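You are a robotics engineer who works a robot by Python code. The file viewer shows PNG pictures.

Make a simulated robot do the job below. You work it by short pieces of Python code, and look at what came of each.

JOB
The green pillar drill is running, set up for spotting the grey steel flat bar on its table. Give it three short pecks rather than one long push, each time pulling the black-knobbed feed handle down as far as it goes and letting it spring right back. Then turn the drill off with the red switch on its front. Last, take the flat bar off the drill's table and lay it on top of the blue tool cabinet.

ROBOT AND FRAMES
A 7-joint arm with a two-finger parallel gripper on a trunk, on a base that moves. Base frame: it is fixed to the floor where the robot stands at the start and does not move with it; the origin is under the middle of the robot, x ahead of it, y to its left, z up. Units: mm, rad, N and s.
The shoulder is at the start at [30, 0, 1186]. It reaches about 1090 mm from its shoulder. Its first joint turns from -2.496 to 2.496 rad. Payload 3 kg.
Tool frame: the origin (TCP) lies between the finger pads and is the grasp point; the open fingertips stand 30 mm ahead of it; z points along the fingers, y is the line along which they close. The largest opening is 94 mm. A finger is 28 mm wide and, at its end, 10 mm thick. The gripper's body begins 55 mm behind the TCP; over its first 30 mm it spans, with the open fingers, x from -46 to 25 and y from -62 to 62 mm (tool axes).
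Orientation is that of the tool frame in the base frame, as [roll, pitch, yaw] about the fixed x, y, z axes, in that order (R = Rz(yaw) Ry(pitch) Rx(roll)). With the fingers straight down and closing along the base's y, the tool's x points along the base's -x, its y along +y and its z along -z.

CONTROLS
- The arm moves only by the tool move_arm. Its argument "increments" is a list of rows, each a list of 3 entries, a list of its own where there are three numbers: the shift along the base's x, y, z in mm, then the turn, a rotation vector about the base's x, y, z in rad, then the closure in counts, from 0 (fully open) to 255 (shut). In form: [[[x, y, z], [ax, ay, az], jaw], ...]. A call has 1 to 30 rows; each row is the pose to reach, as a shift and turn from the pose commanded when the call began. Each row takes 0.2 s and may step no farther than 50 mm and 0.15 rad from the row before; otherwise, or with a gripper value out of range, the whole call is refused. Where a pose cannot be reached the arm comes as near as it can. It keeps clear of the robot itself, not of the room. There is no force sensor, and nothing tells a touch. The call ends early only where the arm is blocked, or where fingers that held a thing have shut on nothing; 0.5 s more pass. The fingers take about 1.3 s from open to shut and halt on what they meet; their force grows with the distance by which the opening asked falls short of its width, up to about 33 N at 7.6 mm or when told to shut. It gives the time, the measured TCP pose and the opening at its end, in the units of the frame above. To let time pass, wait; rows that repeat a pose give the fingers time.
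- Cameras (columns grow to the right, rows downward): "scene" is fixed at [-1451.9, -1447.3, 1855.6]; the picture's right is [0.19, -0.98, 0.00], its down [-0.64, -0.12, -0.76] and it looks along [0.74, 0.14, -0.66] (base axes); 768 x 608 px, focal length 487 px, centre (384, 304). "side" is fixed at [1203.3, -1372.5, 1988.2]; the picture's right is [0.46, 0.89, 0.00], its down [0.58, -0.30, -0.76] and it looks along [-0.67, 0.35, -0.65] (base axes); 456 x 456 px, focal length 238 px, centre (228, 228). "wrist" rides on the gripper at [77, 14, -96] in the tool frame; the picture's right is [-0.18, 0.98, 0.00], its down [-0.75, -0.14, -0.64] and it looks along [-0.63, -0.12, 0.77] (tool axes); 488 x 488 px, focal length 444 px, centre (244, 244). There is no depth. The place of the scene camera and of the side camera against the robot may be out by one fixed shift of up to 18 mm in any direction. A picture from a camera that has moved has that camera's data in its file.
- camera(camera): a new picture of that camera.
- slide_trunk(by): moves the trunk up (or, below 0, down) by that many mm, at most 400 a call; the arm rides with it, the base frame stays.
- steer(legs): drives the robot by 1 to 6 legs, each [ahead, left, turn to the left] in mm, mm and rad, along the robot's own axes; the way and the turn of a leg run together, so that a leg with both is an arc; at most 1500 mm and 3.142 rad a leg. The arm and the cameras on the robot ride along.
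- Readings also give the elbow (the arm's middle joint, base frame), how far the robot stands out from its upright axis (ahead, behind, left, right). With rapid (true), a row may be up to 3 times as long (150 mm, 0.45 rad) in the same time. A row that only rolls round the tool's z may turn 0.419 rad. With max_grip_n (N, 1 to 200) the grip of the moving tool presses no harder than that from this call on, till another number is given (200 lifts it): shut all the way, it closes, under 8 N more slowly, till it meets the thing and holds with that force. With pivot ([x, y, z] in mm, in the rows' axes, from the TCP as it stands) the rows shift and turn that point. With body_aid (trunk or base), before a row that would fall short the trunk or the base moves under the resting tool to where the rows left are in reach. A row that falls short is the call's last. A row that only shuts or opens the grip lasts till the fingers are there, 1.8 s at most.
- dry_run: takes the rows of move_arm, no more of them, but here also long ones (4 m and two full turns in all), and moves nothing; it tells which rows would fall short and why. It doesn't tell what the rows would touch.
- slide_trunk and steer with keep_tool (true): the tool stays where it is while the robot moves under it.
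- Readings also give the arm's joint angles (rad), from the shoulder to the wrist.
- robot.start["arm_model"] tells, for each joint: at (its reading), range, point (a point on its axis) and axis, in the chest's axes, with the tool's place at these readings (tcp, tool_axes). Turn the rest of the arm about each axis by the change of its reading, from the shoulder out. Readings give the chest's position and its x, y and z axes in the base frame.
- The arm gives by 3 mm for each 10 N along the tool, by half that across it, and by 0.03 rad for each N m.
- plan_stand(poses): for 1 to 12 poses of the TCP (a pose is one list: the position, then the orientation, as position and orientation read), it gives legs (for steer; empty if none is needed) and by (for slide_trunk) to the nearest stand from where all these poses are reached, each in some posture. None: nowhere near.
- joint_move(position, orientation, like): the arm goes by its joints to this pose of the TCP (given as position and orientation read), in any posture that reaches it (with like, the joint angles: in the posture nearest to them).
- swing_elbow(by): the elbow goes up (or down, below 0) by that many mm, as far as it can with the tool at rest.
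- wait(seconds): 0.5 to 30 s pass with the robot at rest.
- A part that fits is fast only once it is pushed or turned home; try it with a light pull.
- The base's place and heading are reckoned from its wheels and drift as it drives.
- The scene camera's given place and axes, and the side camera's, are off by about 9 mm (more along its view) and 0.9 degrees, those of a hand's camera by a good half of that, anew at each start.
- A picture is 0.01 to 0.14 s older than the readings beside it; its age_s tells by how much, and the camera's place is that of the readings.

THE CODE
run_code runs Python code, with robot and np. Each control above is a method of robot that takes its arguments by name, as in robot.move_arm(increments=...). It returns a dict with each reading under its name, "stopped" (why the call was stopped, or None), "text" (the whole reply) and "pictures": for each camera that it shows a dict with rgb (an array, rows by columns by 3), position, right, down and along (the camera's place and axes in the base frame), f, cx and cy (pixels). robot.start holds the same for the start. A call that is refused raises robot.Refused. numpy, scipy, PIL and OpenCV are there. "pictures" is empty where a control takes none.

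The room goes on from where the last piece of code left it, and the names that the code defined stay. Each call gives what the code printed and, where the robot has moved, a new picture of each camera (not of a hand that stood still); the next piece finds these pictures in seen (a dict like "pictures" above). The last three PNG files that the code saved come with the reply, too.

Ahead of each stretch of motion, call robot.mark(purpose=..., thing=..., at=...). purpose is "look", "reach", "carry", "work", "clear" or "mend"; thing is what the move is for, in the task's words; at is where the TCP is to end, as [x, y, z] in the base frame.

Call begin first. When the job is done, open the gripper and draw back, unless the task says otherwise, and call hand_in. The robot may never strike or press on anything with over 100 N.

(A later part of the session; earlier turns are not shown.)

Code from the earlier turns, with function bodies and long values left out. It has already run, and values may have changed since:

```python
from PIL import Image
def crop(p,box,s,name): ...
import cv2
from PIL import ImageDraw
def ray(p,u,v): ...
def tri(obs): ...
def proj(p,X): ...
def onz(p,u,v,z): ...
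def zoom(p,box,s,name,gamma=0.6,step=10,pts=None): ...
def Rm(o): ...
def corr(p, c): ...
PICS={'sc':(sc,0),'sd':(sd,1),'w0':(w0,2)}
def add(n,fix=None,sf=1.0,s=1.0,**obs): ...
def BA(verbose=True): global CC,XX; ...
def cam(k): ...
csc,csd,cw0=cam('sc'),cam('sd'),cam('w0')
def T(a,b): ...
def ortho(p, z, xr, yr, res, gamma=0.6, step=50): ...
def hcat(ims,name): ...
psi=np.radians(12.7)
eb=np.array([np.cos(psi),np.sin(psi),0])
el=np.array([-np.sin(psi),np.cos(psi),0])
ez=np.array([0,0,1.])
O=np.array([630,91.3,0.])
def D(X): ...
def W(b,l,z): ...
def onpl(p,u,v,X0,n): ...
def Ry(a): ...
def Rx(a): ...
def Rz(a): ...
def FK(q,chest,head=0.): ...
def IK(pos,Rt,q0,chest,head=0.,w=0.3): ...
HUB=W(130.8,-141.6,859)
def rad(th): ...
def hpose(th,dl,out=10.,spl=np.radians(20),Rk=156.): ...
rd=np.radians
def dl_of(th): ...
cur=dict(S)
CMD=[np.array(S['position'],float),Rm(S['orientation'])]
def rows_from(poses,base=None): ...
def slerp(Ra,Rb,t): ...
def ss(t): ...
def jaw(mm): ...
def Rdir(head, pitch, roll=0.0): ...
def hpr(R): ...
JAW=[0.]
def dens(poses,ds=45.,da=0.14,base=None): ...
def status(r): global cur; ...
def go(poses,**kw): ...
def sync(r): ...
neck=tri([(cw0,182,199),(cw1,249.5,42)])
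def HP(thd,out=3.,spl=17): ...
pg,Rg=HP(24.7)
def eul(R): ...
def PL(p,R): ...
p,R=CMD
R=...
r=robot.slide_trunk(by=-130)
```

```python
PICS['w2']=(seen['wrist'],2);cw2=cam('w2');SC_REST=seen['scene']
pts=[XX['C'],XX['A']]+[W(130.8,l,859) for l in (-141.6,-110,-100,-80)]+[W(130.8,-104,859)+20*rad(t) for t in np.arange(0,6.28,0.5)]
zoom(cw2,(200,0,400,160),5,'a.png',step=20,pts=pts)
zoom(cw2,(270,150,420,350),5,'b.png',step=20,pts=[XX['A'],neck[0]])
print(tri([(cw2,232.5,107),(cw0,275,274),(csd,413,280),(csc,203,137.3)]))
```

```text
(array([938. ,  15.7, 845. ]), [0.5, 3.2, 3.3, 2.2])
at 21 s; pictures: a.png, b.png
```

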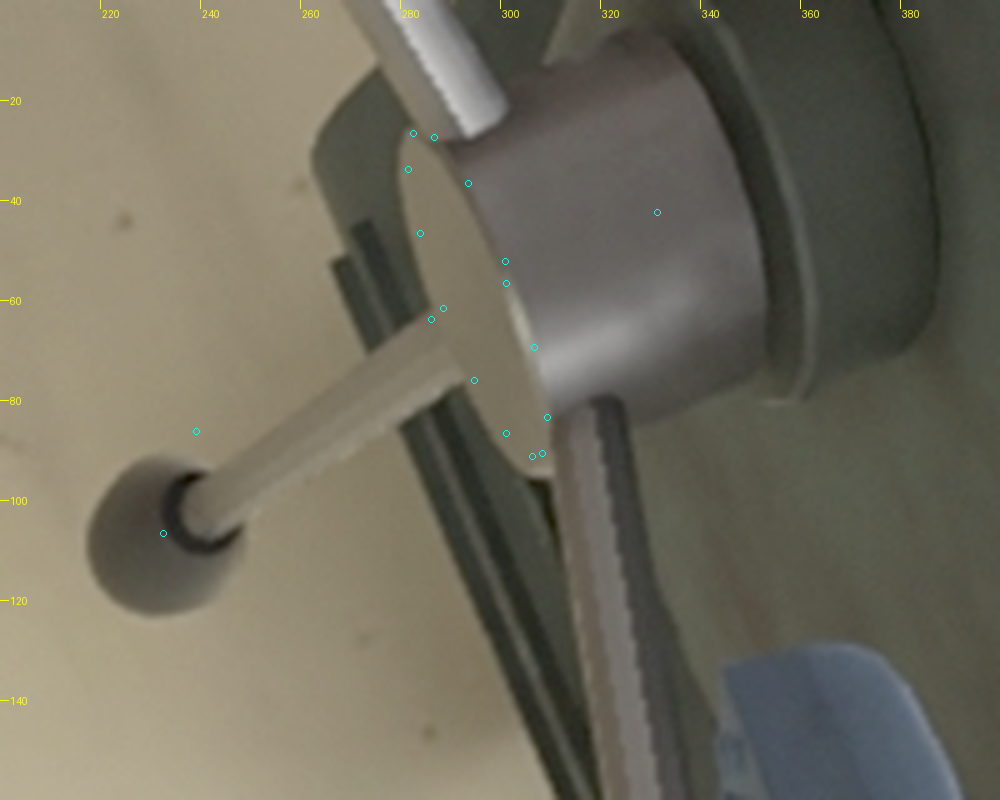

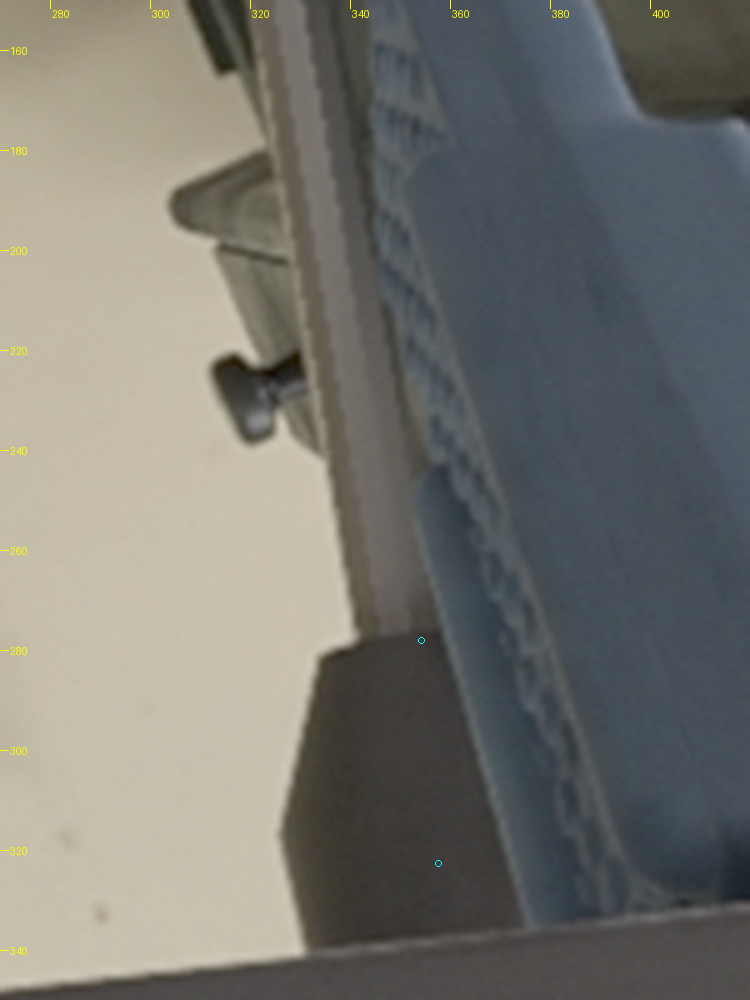

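```python
JO=jaw(46)
robot.mark(purpose='reach',thing='black-knobbed feed handle',at=pg.round().tolist())
pa,Ra=HP(55)
r=go([((CMD[0]+pa)/2,slerp(CMD[1],Ra,.3),JO),(pa-el*4,slerp(CMD[1],Ra,.5),JO)]+[(*HP(t),JO) for t in (46,38,31,26.5,24.7)]+[(pg,Rg,255)],max_grip_n=25)
def ang(r):
    d=np.array(r['position'])-HUB
    return round(np.degrees(np.arctan2(-d@eb,d[2])),2),round(np.hypot(d@eb,d[2]),1),round(d@el,1)
print(ang(r))
WG=robot.camera(camera='wrist')['pictures']['wrist'];Image.fromarray(WG['rgb']).save('a.png')
if r['stopped'] is None and 23<r['opening']<33:
    robot.mark(purpose='work',thing='black-knobbed feed handle',at=HP(55)[0].round().tolist())
    r=go([(*HP(t),255) for t in (29,36,43,50,55)]);print(ang(r))
```

```text
t 24.0 stopped None pos [723.3, -32.9, 1004.3] open 29.9 q [0.305, 0.316, -0.014, 0.431, -1.063, -0.267, 0.784] trunk [-125.0, 265.0]
   rows 8 err [-0.8  0.5  0.9] [-0.     0.005 -0.   ]
(np.float64(24.78), np.float64(160.0), np.float64(-0.1))
t 25.7 stopped None pos [662.5, -48.6, 952.6] open 29.5 q [0.438, 0.356, -0.033, 0.487, -0.949, -0.401, 0.304] trunk [-125.0, 265.0]
   rows 5 err [ 0.6 -1.1  2.5] [ 0.001 -0.002  0.006]
(np.float64(54.22), np.float64(160.1), np.float64(-2.0))
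at 26 s; pictures: scene, wrist, side, a.png
```

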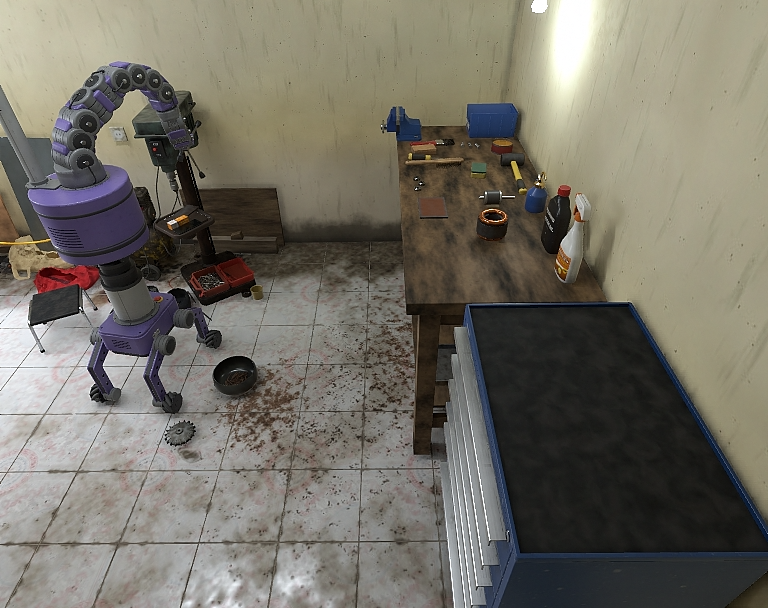

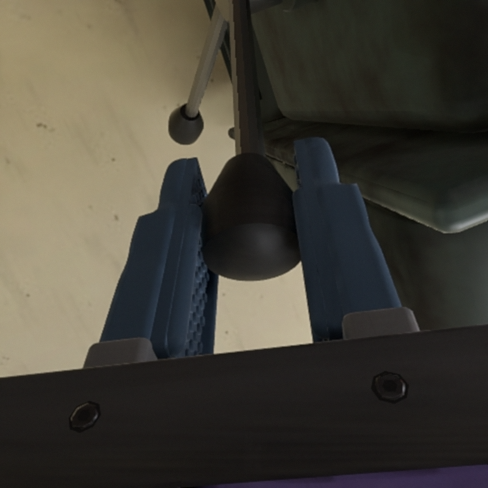

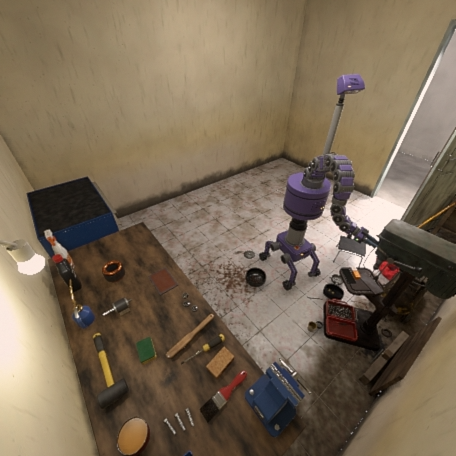

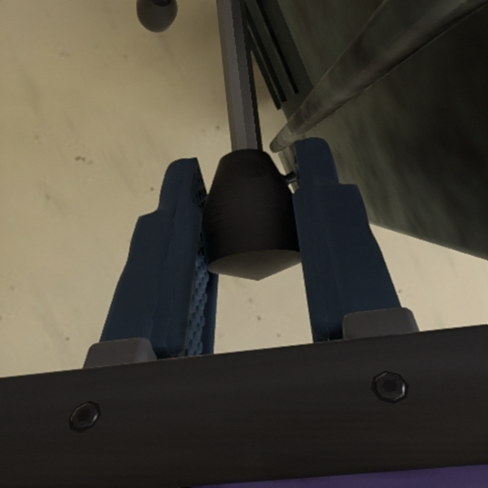

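```python
def CS(p): return corr(p,CC[0])
def CD(p): return corr(p,CC[1])
def CW(p): return corr(p,CC[2])
def spindle_view(p,res=0.35):
    c=CS(p);ctr=W(67,0,0);d=ctr-c['position'];d[2]=0;d/=np.linalg.norm(d);rt=np.array([d[1],-d[0],0])
    zs=np.arange(800,470,-res);ss_=np.arange(-50,50,res)
    X=ctr+zs[:,None,None]*ez+ss_[None,:,None]*rt-c['position']
    zz=X@c['along'];u=c['cx']+c['f']*(X@c['right'])/zz-.5;v=c['cy']+c['f']*(X@c['down'])/zz-.5
    a=cv2.remap(p['rgb'],u.astype(np.float32),v.astype(np.float32),cv2.INTER_CUBIC)
    im=Image.fromarray(((a/255.)**.6*255).astype(np.uint8));dr=ImageDraw.Draw(im)
    for z in range(480,800,20): dr.text((0,(800-z)/res-5),'-%d'%z,fill='yellow')
    return im
SC55=seen['scene']
hcat([spindle_view(SC_REST),spindle_view(SC55)],'a.png')
def knob_angle(p,u,v):
    c=CW(p);ths=np.arange(-180,180,0.1)
    e=[np.linalg.norm(proj(c,HUB+155.5*rad(rd(t)))-[u,v]) for t in ths];i=np.argmin(e);return round(ths[i],1),round(e[i],1)
print(knob_angle(seen['wrist'],185.5,126),knob_angle(WG,156.5,12))
```

```text
(np.float64(-64.0), np.float64(0.7)) (np.float64(-93.4), np.float64(0.9))
at 26 s; pictures: a.png
```

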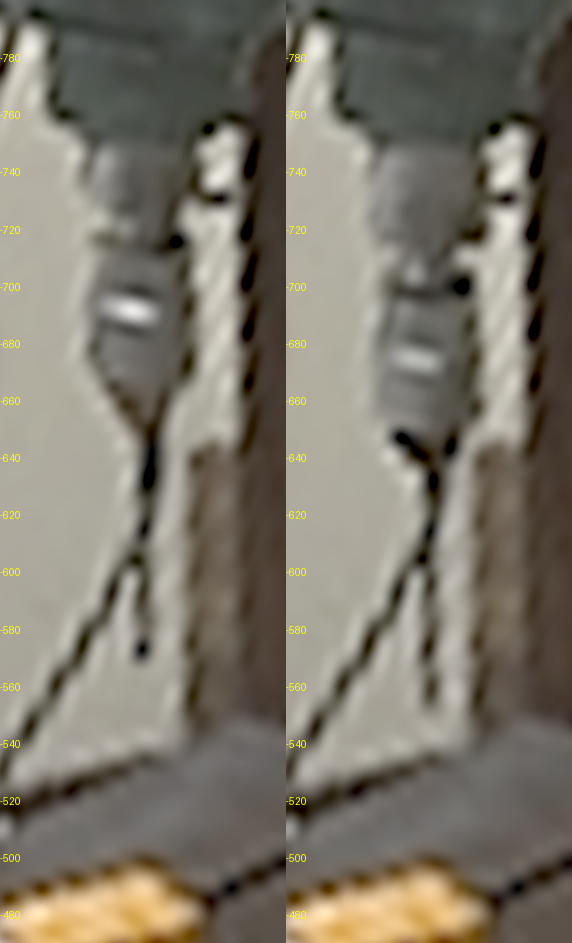

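```python
def dl_of(th): return rd(np.interp(np.degrees(th),[25,55,105,160,180],[-35,-15,22,92,115]))
q=np.array(cur['joint angles']);ch=np.array(cur['chest position'])
for th in range(55,181,10):
    pos,R=HP(th);q,e1,e2=IK(pos,R,q,ch);print(th,R[:,2].round(2),q.round(2),round(e1,1),D(pos+R@[-46,62,-55]))
```

```text
55 [ 0.82  0.47 -0.32] [ 0.43  0.36 -0.03  0.48 -0.94 -0.4   0.3 ] 0.0 [ -47.8 -102.1 1020.9]
65 [ 0.83  0.48 -0.28] [ 0.46  0.39 -0.03  0.49 -0.94 -0.43  0.18] 0.0 [ -66.  -100.8  993. ]
75 [ 0.84  0.49 -0.24] [ 0.49  0.42 -0.03  0.48 -0.95 -0.45  0.07] 0.0 [-79.3 -99.2 962.7]
85 [ 0.85  0.49 -0.21] [ 0.5   0.45 -0.03  0.46 -0.95 -0.47 -0.02] 0.0 [-87.5 -97.4 930.8]
95 [ 0.86  0.48 -0.17] [ 0.51  0.49 -0.03  0.44 -0.95 -0.49 -0.1 ] 0.0 [-90.3 -95.3 898.3]
105 [ 0.87  0.47 -0.13] [ 0.51  0.52 -0.03  0.42 -0.94 -0.5  -0.15] 0.0 [-87.8 -93.  865.9]
115 [ 0.88  0.44 -0.18] [ 0.47  0.54 -0.03  0.4  -0.87 -0.48 -0.19] 0.0 [-75.3 -88.6 839.2]
125 [ 0.89  0.4  -0.23] [ 0.42  0.55 -0.02  0.39 -0.79 -0.46 -0.22] 0.0 [-57.9 -84.1 814.3]
135 [ 0.89  0.35 -0.28] [ 0.36  0.56 -0.02  0.37 -0.69 -0.43 -0.23] 0.0 [-35.8 -79.4 792.2]
145 [ 0.9   0.29 -0.32] [ 0.29  0.58 -0.01  0.35 -0.58 -0.41 -0.24] 0.0 [ -9.6 -75.  773.7]
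155 [ 0.91  0.23 -0.36] [ 0.22  0.59 -0.01  0.32 -0.47 -0.37 -0.24] 0.0 [ 20.  -70.9 759.3]
165 [ 0.91  0.16 -0.38] [ 0.16  0.6  -0.    0.29 -0.36 -0.33 -0.24] 0.0 [ 51.5 -67.6 749.5]
175 [ 0.91  0.11 -0.4 ] [ 0.1   0.62 -0.    0.25 -0.26 -0.29 -0.24] 0.0 [ 83.9 -65.1 744.5]
at 26 s; pictures: none, as the robot has not moved
```

```python
def lagF(r):
    e=CMD[1].T@(np.array(r['position'])-CMD[0]);return e.round(1),round(float(np.hypot(e[0]/.15,e[2]/.3)),1)
def arc(a,b,j,step=8.):
    n=max(1,int(np.ceil(abs(b-a)/step)));return [(*HP(t),j) for t in np.linspace(a,b,n+1)[1:]]
robot.mark(purpose='work',thing='black-knobbed feed handle',at=HP(160)[0].round().tolist())
TH=55
for t in (80,98,115,131,147):
    r=go(arc(TH,t,255,6.5));TH=t
    print(t,ang(r),lagF(r))
    if r['stopped'] or t-ang(r)[0]>2.3 or r['opening']<26: break
```

```text
t 27.1 stopped None pos [637.4, -53.7, 890.3] open 29.7 q [0.527, 0.428, -0.068, 0.476, -0.916, -0.471, 0.031] trunk [-125.0, 265.0]
   rows 4 err [ 1.2 -0.5  3.7] [ 0.002 -0.008  0.001]
80 (np.float64(78.62), np.float64(158.6), np.float64(-1.5)) (array([-3.8, -0.8, -0.1]), 25.5)
t 28.1 stopped None pos [637.4, -53.1, 839.7] open 29.8 q [0.553, 0.492, -0.077, 0.442, -0.894, -0.497, -0.113] trunk [-125.0, 265.0]
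   rows 3 err [2.  0.3 2.8] [ 0.001 -0.003 -0.005]
98 (np.float64(97.08), np.float64(156.5), np.float64(-0.9)) (array([-3.1, -0.8,  1.4]), 20.9)
t 29.1 stopped None pos [650.7, -50.7, 794.5] open 29.8 q [0.517, 0.534, -0.07, 0.407, -0.827, -0.483, -0.194] trunk [-125.0, 265.0]
   rows 3 err [ 2.3 -0.2  2.7] [ 0.005 -0.007 -0.009]
115 (np.float64(114.46), np.float64(155.8), np.float64(-1.5)) (array([-2.8, -1.6,  1.4]), 19.2)
t 30.1 stopped None pos [673.6, -44.7, 757.6] open 29.8 q [0.435, 0.557, -0.058, 0.379, -0.7, -0.452, -0.236] trunk [-125.0, 265.0]
   rows 3 err [1.7 0.5 2.8] [ 0.01  -0.014 -0.004]
131 (np.float64(130.63), np.float64(155.7), np.float64(-0.7)) (array([-3.1, -0.8,  1. ]), 20.9)
t 31.3 stopped None pos [704.7, -36.3, 728.2] open 29.8 q [0.337, 0.576, -0.052, 0.344, -0.539, -0.401, -0.253] trunk [-125.0, 265.0]
   rows 3 err [0.2 1.6 2.5] [ 0.003 -0.003  0.005]
147 (np.float64(146.68), np.float64(156.5), np.float64(0.7)) (array([-2.8,  0.7, -0.2]), 18.9)
at 31 s; pictures: scene, wrist, side
```

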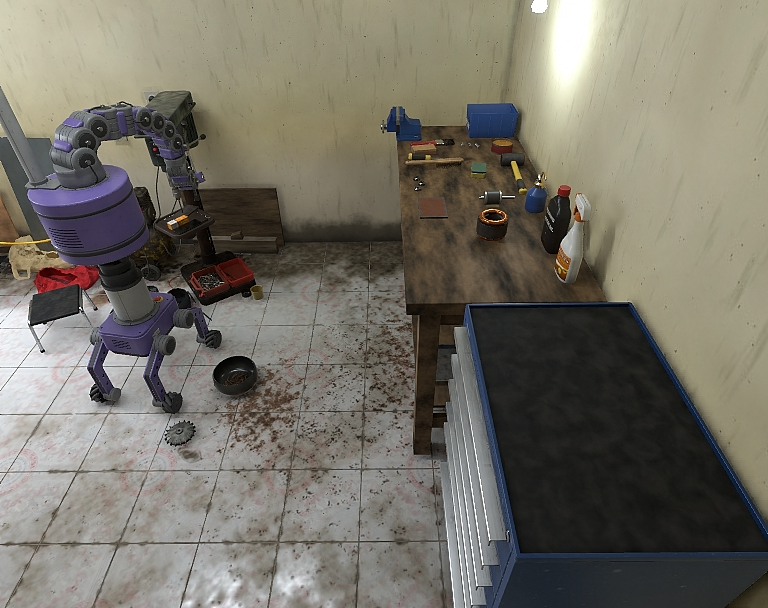

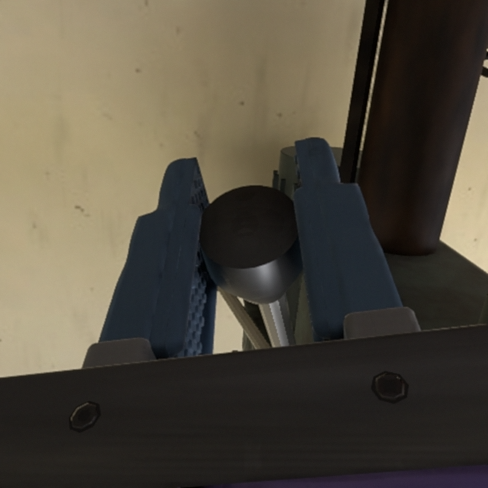

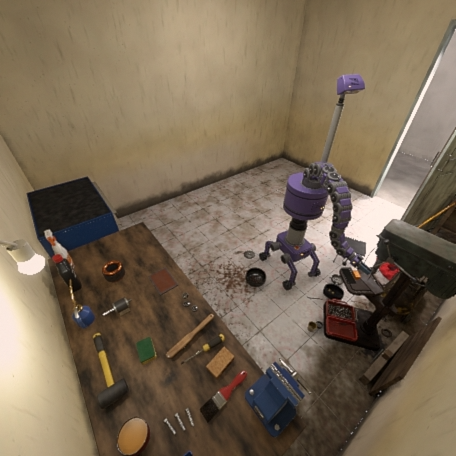

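```python
SC147=seen['scene'];W147=seen['wrist']
for t in (160,166,172):
    r=go(arc(TH,t,255,6.5));TH=t
    print(t,ang(r),lagF(r))
    if r['stopped'] or t-ang(r)[0]>1.5 or r['opening']<26: break
hcat([spindle_view(SC_REST),spindle_view(SC147),spindle_view(robot.camera(camera='scene')['pictures']['scene'])],'a.png')
```

```text
t 34.1 stopped None pos [735.4, -29.4, 712.2] open 29.8 q [0.251, 0.59, -0.049, 0.309, -0.384, -0.354, -0.269] trunk [-125.0, 265.0]
   rows 2 err [-0.5  1.4  2.5] [-0.003 -0.007 -0.   ]
160 (np.float64(159.63), np.float64(156.6), np.float64(0.7)) (array([-2.6,  0.7, -1.1]), 17.7)
t 34.7 stopped None pos [750.6, -25.9, 708.1] open 29.8 q [0.213, 0.599, -0.045, 0.29, -0.311, -0.335, -0.276] trunk [-125.0, 265.0]
   rows 1 err [-0.8  1.4  3.3] [-0.003 -0.005 -0.004]
166 (np.float64(165.54), np.float64(155.8), np.float64(0.8)) (array([-3.1,  0.6, -1.8]), 21.8)
t 35.4 stopped None pos [762.8, -23.1, 704.3] open 29.9 q [0.18, 0.606, -0.044, 0.274, -0.246, -0.316, -0.279] trunk [-125.0, 265.0]
   rows 1 err [-4.5  0.6  2.7] [ 0.002 -0.008 -0.009]
172 (np.float64(170.32), np.float64(156.9), np.float64(0.8)) (array([-1.1,  0.9, -5.1]), 18.4)
at 36 s; pictures: scene, wrist, side, a.png
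```

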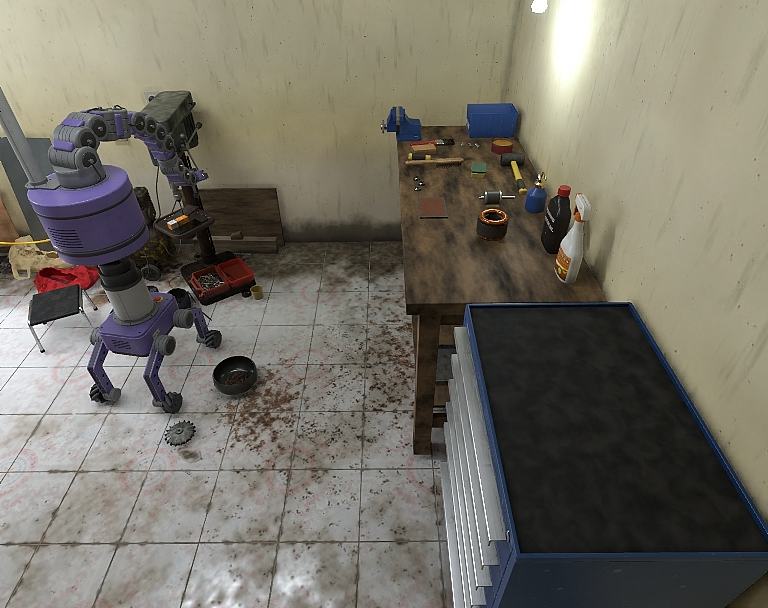

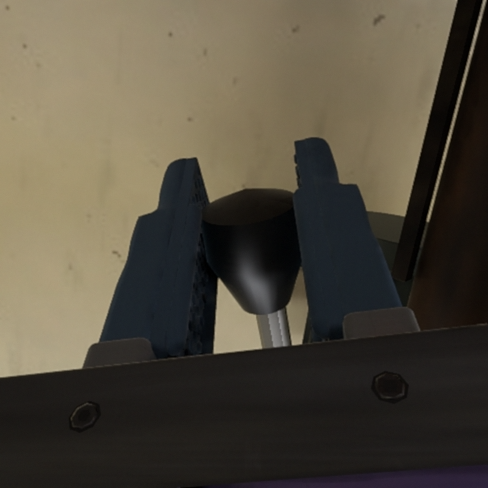

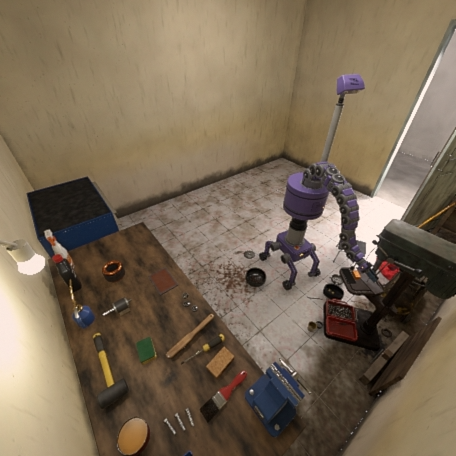

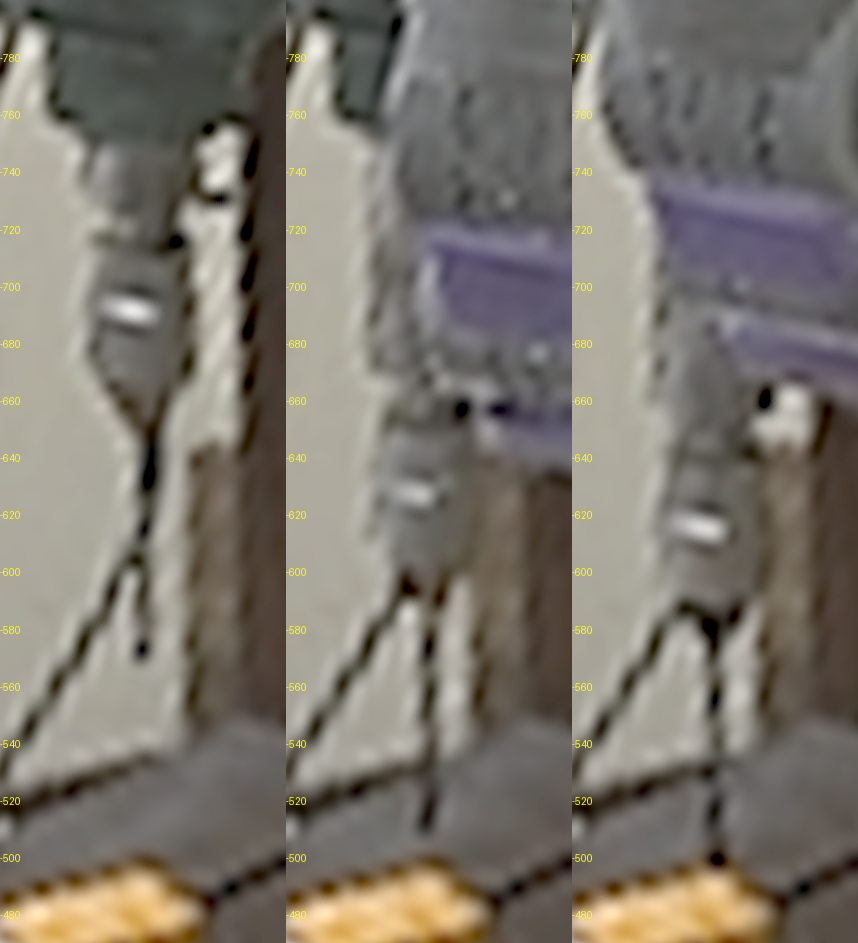

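```python
r=go(arc(TH,174.5,255));TH=174.5;print(ang(r),lagF(r))
stop_ok=ang(r)[0]<171.3
def back_rows():
    # ride back until the knob can leave between the fingers, let go there
    return [(*HP(t),255) for t in (168,156,142,128,114,101,92)]+[(*HP(88),255),(*HP(88),JO)]
if stop_ok:
    robot.mark(purpose='work',thing='black-knobbed feed handle',at=HP(88)[0].round().tolist())
    r=go(back_rows());TH=88;print(ang(r))
```

```text
t 38.2 stopped None pos [763.9, -23.3, 704.1] open 29.7 q [0.169, 0.607, -0.042, 0.271, -0.225, -0.309, -0.284] trunk [-125.0, 265.0]
   rows 1 err [-10.1  -1.1   3.3] [ 0.002 -0.006 -0.006]
(np.float64(170.7), np.float64(157.0), np.float64(0.4)) (array([  1. ,   0.4, -10.7]), 36.1)
t 41.4 stopped None pos [632.7, -53.6, 866.7] open 46.4 q [0.546, 0.454, -0.077, 0.468, -0.908, -0.485, -0.045] trunk [-125.0, 265.0]
   rows 9 err [-1.3  0.1  2.2] [-0.001 -0.001 -0.001]
(np.float64(87.25), np.float64(160.2), np.float64(-0.3))
at 41 s; pictures: scene, wrist, side
```

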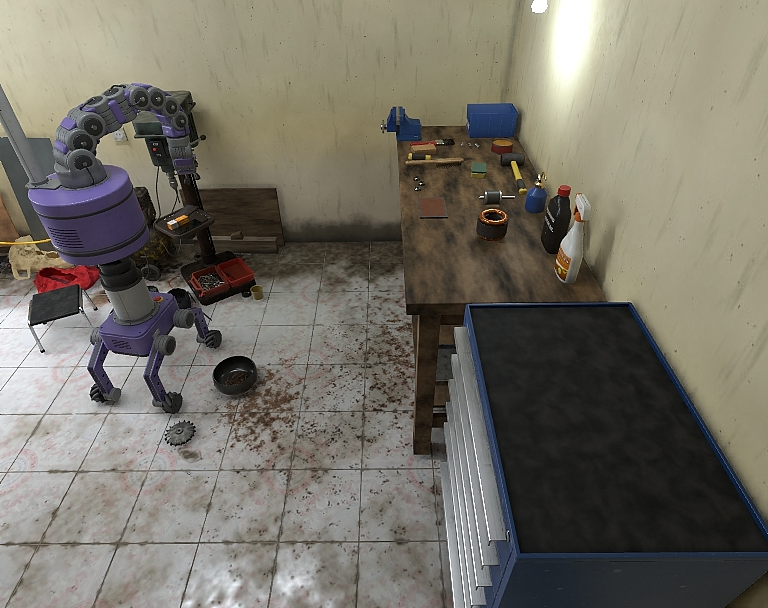

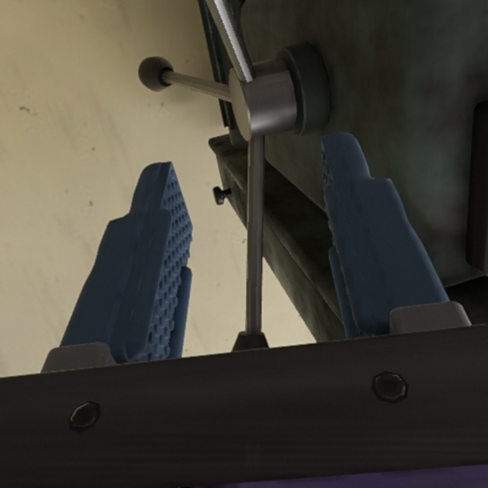

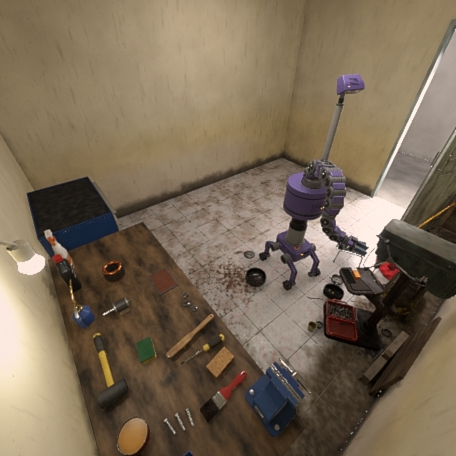

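```python
PICS['w3']=(seen['wrist'],2)
ka=knob_angle(seen['wrist'],155.5,74);print(ka)
def peck():
    robot.mark(purpose='reach',thing='black-knobbed feed handle',at=pg.round().tolist())
    r=go([(*HP(t),JO) for t in (80,67,54,42,33,27,24.7)]+[(*HP(24.7),255)]);print(ang(r))
    if r['stopped'] or not 27<r['opening']<33: return r
    robot.mark(purpose='work',thing='black-knobbed feed handle',at=HP(170.5)[0].round().tolist())
    r=go([(*HP(t),255) for t in (30,41,55,70,85,100,115,130,144,156,164,169.5,173.5)]);print(ang(r),lagF(r))
    if r['stopped'] or not 169.5<ang(r)[0]<172: return r
    robot.mark(purpose='work',thing='black-knobbed feed handle',at=HP(88)[0].round().tolist())
    r=go(back_rows());print(ang(r))
    return r
if ka[0]<-92: r=peck()
```

```text
(np.float64(-94.2), np.float64(1.1))
t 44.2 stopped None pos [721.3, -34.4, 1005.6] open 29.4 q [0.312, 0.316, -0.021, 0.435, -1.045, -0.271, 0.773] trunk [-125.0, 265.0]
   rows 8 err [-2.8 -1.   2.2] [ 0.002  0.    -0.001]
(np.float64(25.32), np.float64(162.2), np.float64(-1.1))
t 47.1 stopped None pos [765.1, -24.2, 703.9] open 30.0 q [0.185, 0.604, -0.051, 0.272, -0.227, -0.309, -0.297] trunk [-125.0, 265.0]
   rows 13 err [-6.3 -1.4  2.8] [-0.008  0.003 -0.003]
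(np.float64(171.06), np.float64(157.0), np.float64(-0.8)) (array([ 0.2, -0.6, -7. ]), 23.2)
t 49.2 stopped None pos [633.6, -55.2, 866.1] open 46.3 q [0.553, 0.454, -0.087, 0.466, -0.892, -0.487, -0.042] trunk [-125.0, 265.0]
   rows 9 err [-0.4 -1.5  1.6] [-0.001 -0.002 -0.007]
(np.float64(87.45), np.float64(159.7), np.float64(-2.1))
at 49 s; pictures: scene, wrist, side
```

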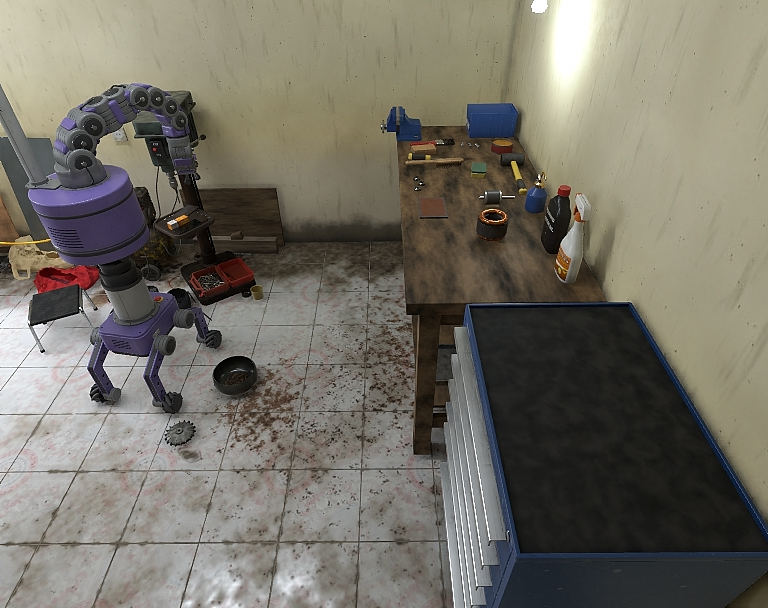

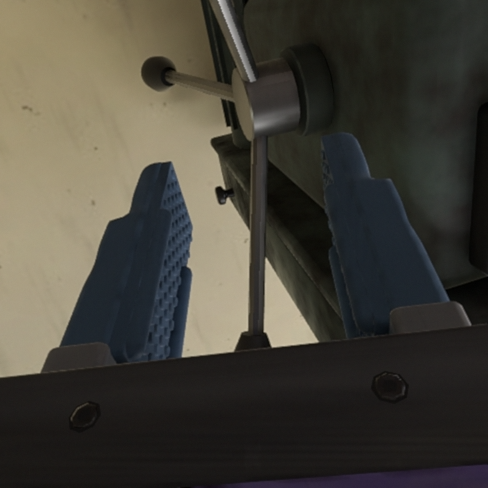

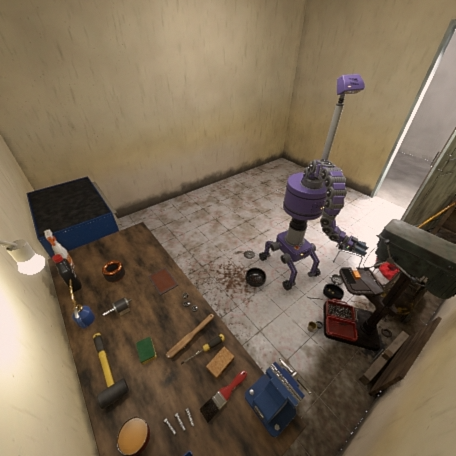

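```python
ka=knob_angle(seen['wrist'],158,74);print(ka)
if ka[0]<-92: r=peck()
zoom(robot.camera(camera='scene')['pictures']['scene'],(140,132,175,170),26,'a.png',step=5)
```

```text
(np.float64(-94.9), np.float64(0.3))
t 52.1 stopped None pos [723.4, -32.6, 1006.5] open 30.1 q [0.318, 0.314, -0.03, 0.433, -1.044, -0.271, 0.785] trunk [-125.0, 265.0]
   rows 8 err [-0.7  0.8  3.1] [ 0.001  0.001 -0.001]
(np.float64(24.4), np.float64(162.0), np.float64(0.2))
t 55.2 stopped None pos [766.5, -22.3, 702.7] open 30.1 q [0.152, 0.604, -0.03, 0.272, -0.241, -0.311, -0.281] trunk [-125.0, 265.0]
   rows 13 err [-4.9  0.5  1.6] [-0.005 -0.004 -0.003]
(np.float64(171.77), np.float64(157.9), np.float64(0.8)) (array([ 0.1,  1.2, -5. ]), 16.6)
t 57.4 stopped None pos [634.6, -52.8, 866.1] open 46.6 q [0.538, 0.452, -0.068, 0.466, -0.915, -0.482, -0.037] trunk [-125.0, 265.0]
   rows 9 err [0.6 0.9 1.6] [-0.     0.004 -0.002]
(np.float64(87.43), np.float64(158.2), np.float64(0.0))
at 58 s; pictures: scene, wrist, side, a.png
```

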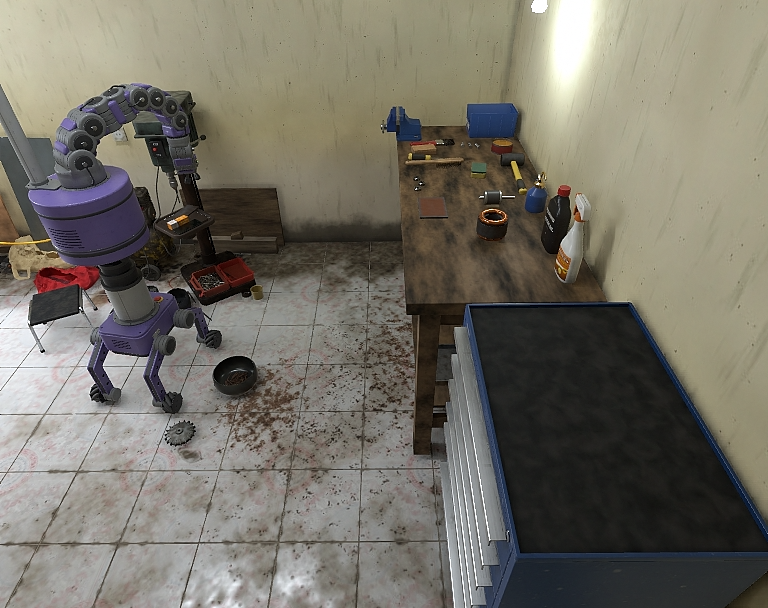

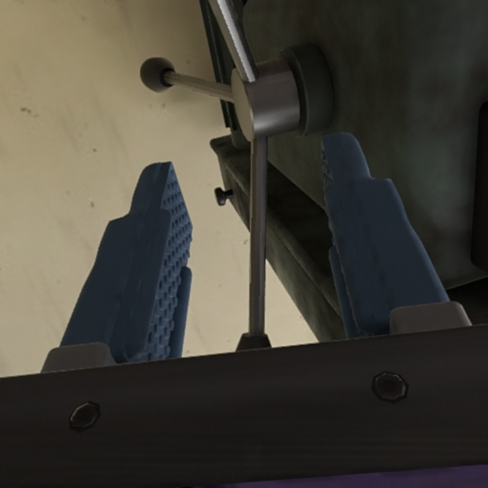

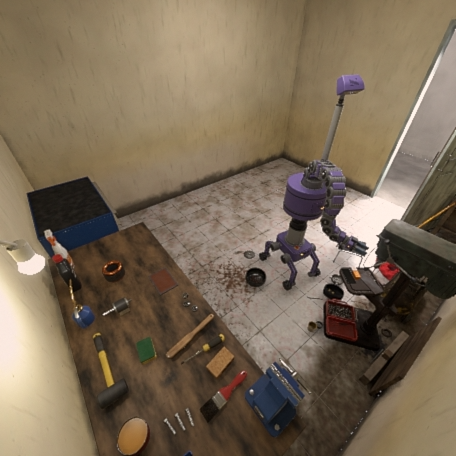

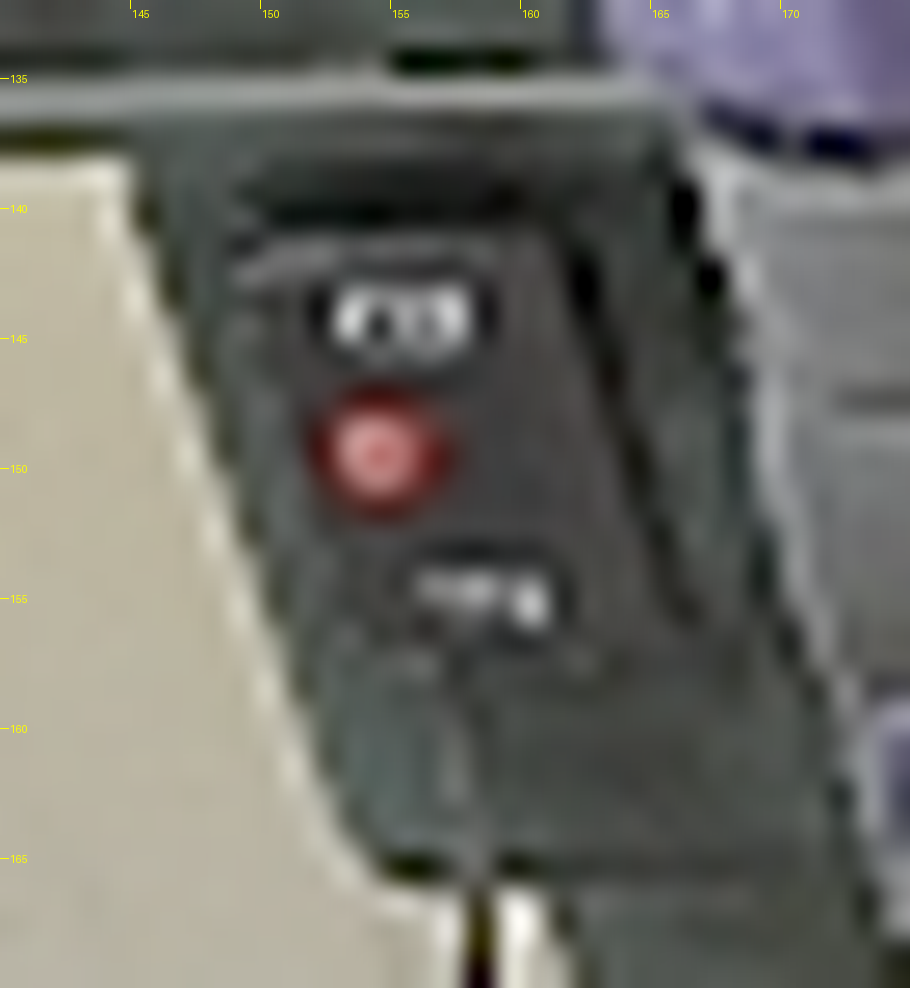

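```python
def bez(P,t):
    P=[np.array(p,float) for p in P]
    while len(P)>1: P=[a+(b-a)*t for a,b in zip(P[:-1],P[1:])]
    return P[0]
def curve(ctrl,R2,j2,N,ease=True):
    p,R=CMD;j=JAW[0];out=[]
    for i in range(1,N+1):
        t=i/N
        if ease: t=0.5*t+0.5*ss(t)
        out.append((bez([p]+list(ctrl),t),slerp(R,R2,t),j+(j2-j)*t))
    return out
Rs=Rdir(psi,rd(68))
poses=curve([W(-125,-140,890),W(-115,0,950)],Rs,255,8)
q=np.array(cur['joint angles'])
for p,R,j in poses:
    q,e1,e2=IK(p,R,q,cur['chest position']);print(D(p),q.round(2),round(e1,1),D(p+R@[0,35,30]))
robot.mark(purpose='reach',thing='red switch',at=W(-50,0,940).round().tolist())
r=go(poses)
```

```text
[ -43.5 -141.   869.1] [ 0.54  0.45 -0.06  0.48 -0.89 -0.49 -0.08] 0.0 [-24.7 -99.4 863.1]
[ -63.  -135.7  876.3] [ 0.53  0.43 -0.05  0.52 -0.87 -0.5  -0.13] 0.0 [-42.8 -94.8 869.7]
[ -82.3 -124.3  886.3] [ 0.5   0.41 -0.04  0.56 -0.82 -0.51 -0.2 ] 0.0 [-60.6 -84.3 878.9]
[ -98.3 -105.6  898.6] [ 0.45  0.39 -0.02  0.6  -0.76 -0.53 -0.26] 0.0 [-75.  -66.6 890.4]
[-109.1  -80.3  912.6] [ 0.37  0.36  0.01  0.64 -0.67 -0.54 -0.32] 0.0 [-84.4 -42.5 903.5]
[-114.6  -51.2  927.1] [ 0.31  0.38  0.4   0.65 -0.98 -0.41 -0.79] 13.0 [-88.6 -14.5 917.1]
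[-115.9  -22.5  940.2] [ 0.2   0.37  0.39  0.65 -0.86 -0.43 -0.75] 33.6 [-88.8  13.2 929.5]
[-115.    0.  950.] [ 0.1   0.34  0.33  0.65 -0.67 -0.45 -0.64] 47.1 [-87.2  35.  938.8]
t 59.6 stopped None pos [537.6, -6.0, 916.5] open 9.9 q [0.372, 0.36, 0.052, 0.646, -0.709, -0.534, -0.379] trunk [-125.0, 265.0]
   rows 8 err [ 19.8 -72.  -33.5] [ 0.029 -0.052  0.093]
at 60 s; pictures: scene, wrist, side
```

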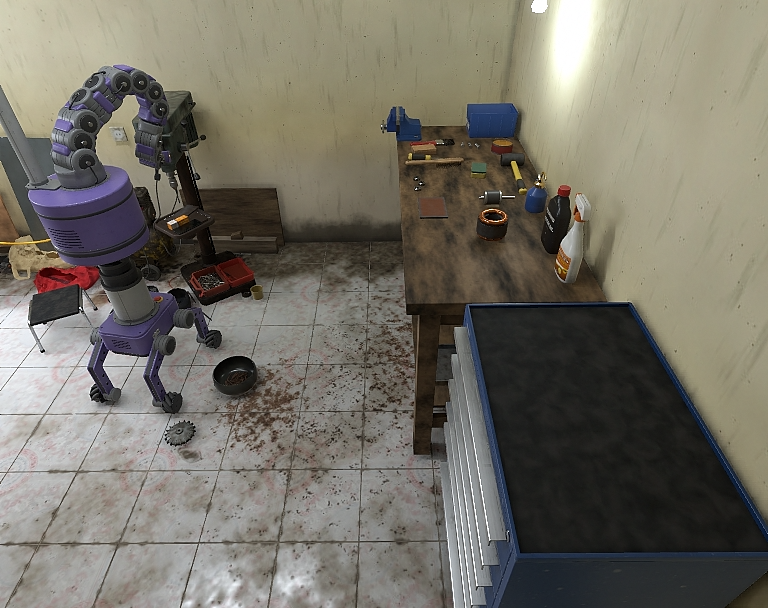

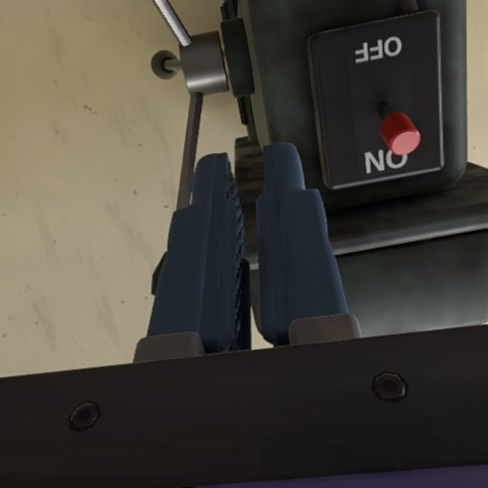

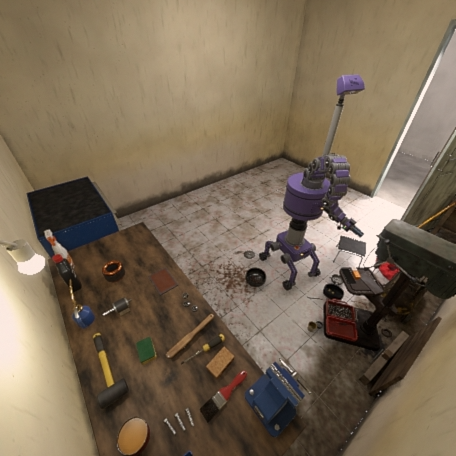

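```python
print(r['text']);sync(r);JAW[0]=jaw(r['opening'])
PICS['w4']=(seen['wrist'],2);cw4=cam('w4')
for n,a,b in [('tip',(406,142),(154.3,149.6)),('cap',(400,133),(154.5,149.5)),('ON',(385,160),(155.5,144.2)),('OFF',(378,49),(158.6,154.8))]:
    X,e=tri([(cw4,*a),(csc,*b)]);print(n,X,e,D(X),D(onpl(cw4,*a,O,el)))
for b in (-10,-5,0):
    print(b,[D(onpl(cw4,*uv,W(b,0,0),eb)).tolist() for uv in [(311,36),(438,10),(443,167),(331,188),(385,160),(378,49),(382,104)]])
zoom(cw4,(290,0,488,220),4,'a.png',step=20,gamma=0.5)
```

```text
time_s: 59.6
position: [537.6, -6.0, 916.5]
orientation: [3.096, 1.244, -2.87]
opening: 9.9
joint angles: [0.372, 0.36, 0.052, 0.646, -0.709, -0.534, -0.379]
elbow: [368.0, -149.2, 1203.5]
out of reach, approached as far as the arm can: row 6 (row 6: joint 4 at its end (1 is at the shoulder); short by 28.0 mm and 0.035 rad)
joints allow a turn about the tool's z of: [3.84, -2.443]
trunk travel left (down, up): [-125.0, 265.0]
robot x, y, heading: [-0.7, -1.2, -0.003]
stands out: [574.0, 299.0, 250.0, 269.0]
chest position: [2.1, -0.9, 1118.0]
chest axes: [[1.0, 0.0, -0.0022], [0.0, 1.0, 0.0003], [0.0022, -0.0003, 1.0]]
tip [598.4  81.6 913. ] [0.5, 0.5] [-33.   -2.5 913. ] [-24.3  -0.  914.7]
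cap [605.7  84.6 910.3] [1.5, 1.5] [-25.2  -1.2 910.3] [-17.2  -0.  911.4]
ON [630.2  89.  926.8] [0.5, 0.5] [ -0.3  -2.3 926.8] [  8.8   0.  928.8]
OFF [627.8  88.9 873.6] [0.8, 0.8] [ -2.7  -1.9 873.6] [  5.9  -0.  873.4]
-10 [[-10.0, -34.1, 862.4], [-10.0, 22.7, 862.6], [-10.0, 22.5, 933.5], [-10.0, -33.7, 933.2], [-10.0, -5.7, 924.4], [-10.0, -4.9, 873.4], [-10.0, -5.0, 897.6]]
-5 [[-5.0, -33.3, 862.2], [-5.0, 24.8, 862.3], [-5.0, 24.7, 934.8], [-5.0, -32.8, 934.6], [-5.0, -4.2, 925.5], [-5.0, -3.4, 873.4], [-5.0, -3.5, 898.2]]
0 [[-0.0, -32.4, 861.9], [0.0, 27.0, 862.1], [-0.0, 26.9, 936.2], [0.0, -31.9, 935.9], [0.0, -2.7, 926.7], [0.0, -1.8, 873.4], [-0.0, -2.0, 898.8]]
at 60 s; pictures: a.png
```

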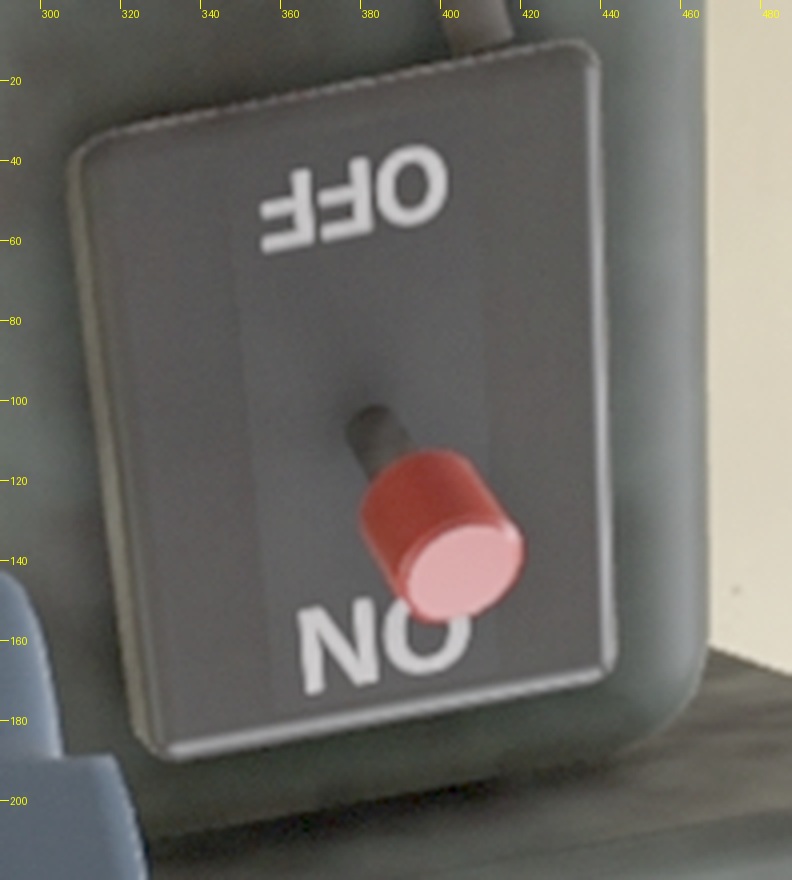

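```python
def check(poses,show=True,head=0.,chest=None,q=None):
    q=np.array(cur['joint angles']) if q is None else q;worst=0
    for p,R,j in poses:
        q,e1,e2=IK(np.array(p),R,q,cur['chest position'] if chest is None else chest,head);worst=max(worst,e1)
        if show: print(np.round(p),D(p),q.round(2),round(e1,1))
    return worst<0.5
Rs=Rdir(psi,rd(54))
def sw(b,z,l=-2.3): return W(b,l,z)-Rs@[14,0,30]
poses=curve([W(-85,-25,945),sw(-28,933)],Rs,255,6)
ok=check(poses)
for p,R,j in poses: print(D(p+R@[14,10,30]),D(p+R@[-14,10,30]))
if ok:
    robot.mark(purpose='reach',thing='red switch',at=sw(-25,922).round().tolist())
    r=go(poses)
```

```text
[541.   7. 923.] [-104.9  -63.1  923.2] [ 0.32  0.36  0.25  0.65 -0.82 -0.45 -0.6 ] 0.0
[548.  24. 932.] [-94.5 -47.6 932.4] [ 0.23  0.34  0.31  0.65 -0.74 -0.41 -0.64] 4.2
[558.  42. 942.] [-81.4 -31.7 942.1] [ 0.12  0.3   0.22  0.65 -0.5  -0.42 -0.46] 2.7
[569.  59. 951.] [-67.  -18.1 950.9] [ 0.02  0.27  0.23  0.64 -0.36 -0.38 -0.45] 0.0
[579.  72. 958.] [-53.7  -8.2 957.7] [-0.06  0.26  0.23  0.62 -0.25 -0.34 -0.44] 0.0
[588.  79. 962.] [-44.   -2.3 962. ] [-0.11  0.25  0.23  0.61 -0.17 -0.31 -0.43] 0.0
[-82.8 -50.9 899.6] [-72.8 -50.4 925.8]
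[-73.5 -35.8 907.6] [-62.2 -35.4 933.2]
[-61.7 -20.5 916. ] [-48.8 -20.2 940.9]
[-48.8  -7.4 923.6] [-34.4  -7.2 947.6]
[-36.7   2.1 929.4] [-21.1   2.2 952.6]
[-28.    7.7 933. ] [-11.5   7.7 955.7]
at 60 s; pictures: none, as the robot has not moved
```

```python
poses=curve([W(-70,-28,948),sw(-28,933)],Rs,255,6)
poses=[(p,slerp(CMD[1],Rs,min(1,(i+1)/3.5)),j) for i,(p,R,j) in enumerate(poses)]
ok=check(poses)
for p,R,j in poses: print(D(p+R@[14,10,30]),D(p+R@[-14,10,30]))
if ok:
    robot.mark(purpose='reach',thing='red switch',at=sw(-25,922).round().tolist())
    r=go(poses);print(r['text'])
```

```text
[545.   7. 924.] [-101.8  -63.7  923.8] [ 0.29  0.35  0.32  0.65 -0.8  -0.41 -0.67] 0.4
[555.  24. 934.] [-88.3 -48.8 933.6] [ 0.17  0.3   0.22  0.65 -0.53 -0.41 -0.49] 0.3
[565.  43. 944.] [-73.9 -33.2 943.6] [ 0.05  0.27  0.24  0.64 -0.35 -0.36 -0.47] 0.0
[575.  59. 952.] [-60.8 -19.4 952.1] [-0.04  0.26  0.24  0.62 -0.24 -0.33 -0.46] 0.0
[583.  72. 958.] [-50.5  -8.8 958.3] [-0.08  0.25  0.24  0.61 -0.2  -0.32 -0.46] 0.0
[588.  79. 962.] [-44.   -2.3 962. ] [-0.11  0.25  0.24  0.61 -0.17 -0.31 -0.45] 0.0
[-80.6 -51.9 899.1] [-69.4 -51.5 924.7]
[-69.1 -37.8 907.1] [-55.7 -37.5 931.7]
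[-56.8 -22.9 915.4] [-41.3 -22.8 938.7]
[-44.7  -9.4 923.2] [-28.3  -9.4 945.8]
[-34.5   1.2 929.4] [-18.    1.2 952. ]
[-28.    7.7 933. ] [-11.5   7.7 955.7]
t 60.0 stopped None pos [537.6, -6.1, 916.6] open 9.9 q [0.372, 0.36, 0.052, 0.646, -0.71, -0.534, -0.377] trunk [-126.0, 264.0]
   rows 6 err [-49.9 -85.5 -45.4] [ 0.095 -0.289  0.087]
time_s: 60.0
position: [537.6, -6.1, 916.6]
orientation: [3.094, 1.246, -2.875]
opening: 9.9
joint angles: [0.372, 0.36, 0.052, 0.646, -0.71, -0.534, -0.377]
elbow: [368.0, -149.2, 1203.5]
out of reach, approached as far as the arm can: row 1 (row 1: joint 4 at its end (1 is at the shoulder); short by 16.0 mm and 0.087 rad)
joints allow a turn about the tool's z of: [3.84, 0.0]
trunk travel left (down, up): [-126.0, 264.0]
robot x, y, heading: [-0.7, -1.1, -0.003]
stands out: [574.0, 299.0, 250.0, 269.0]
chest position: [2.2, -0.9, 1118.0]
chest axes: [[1.0, 0.0, -0.0022], [0.0, 1.0, 0.0004], [0.0022, -0.0004, 1.0]]
at 60 s; pictures: scene, wrist, side
```

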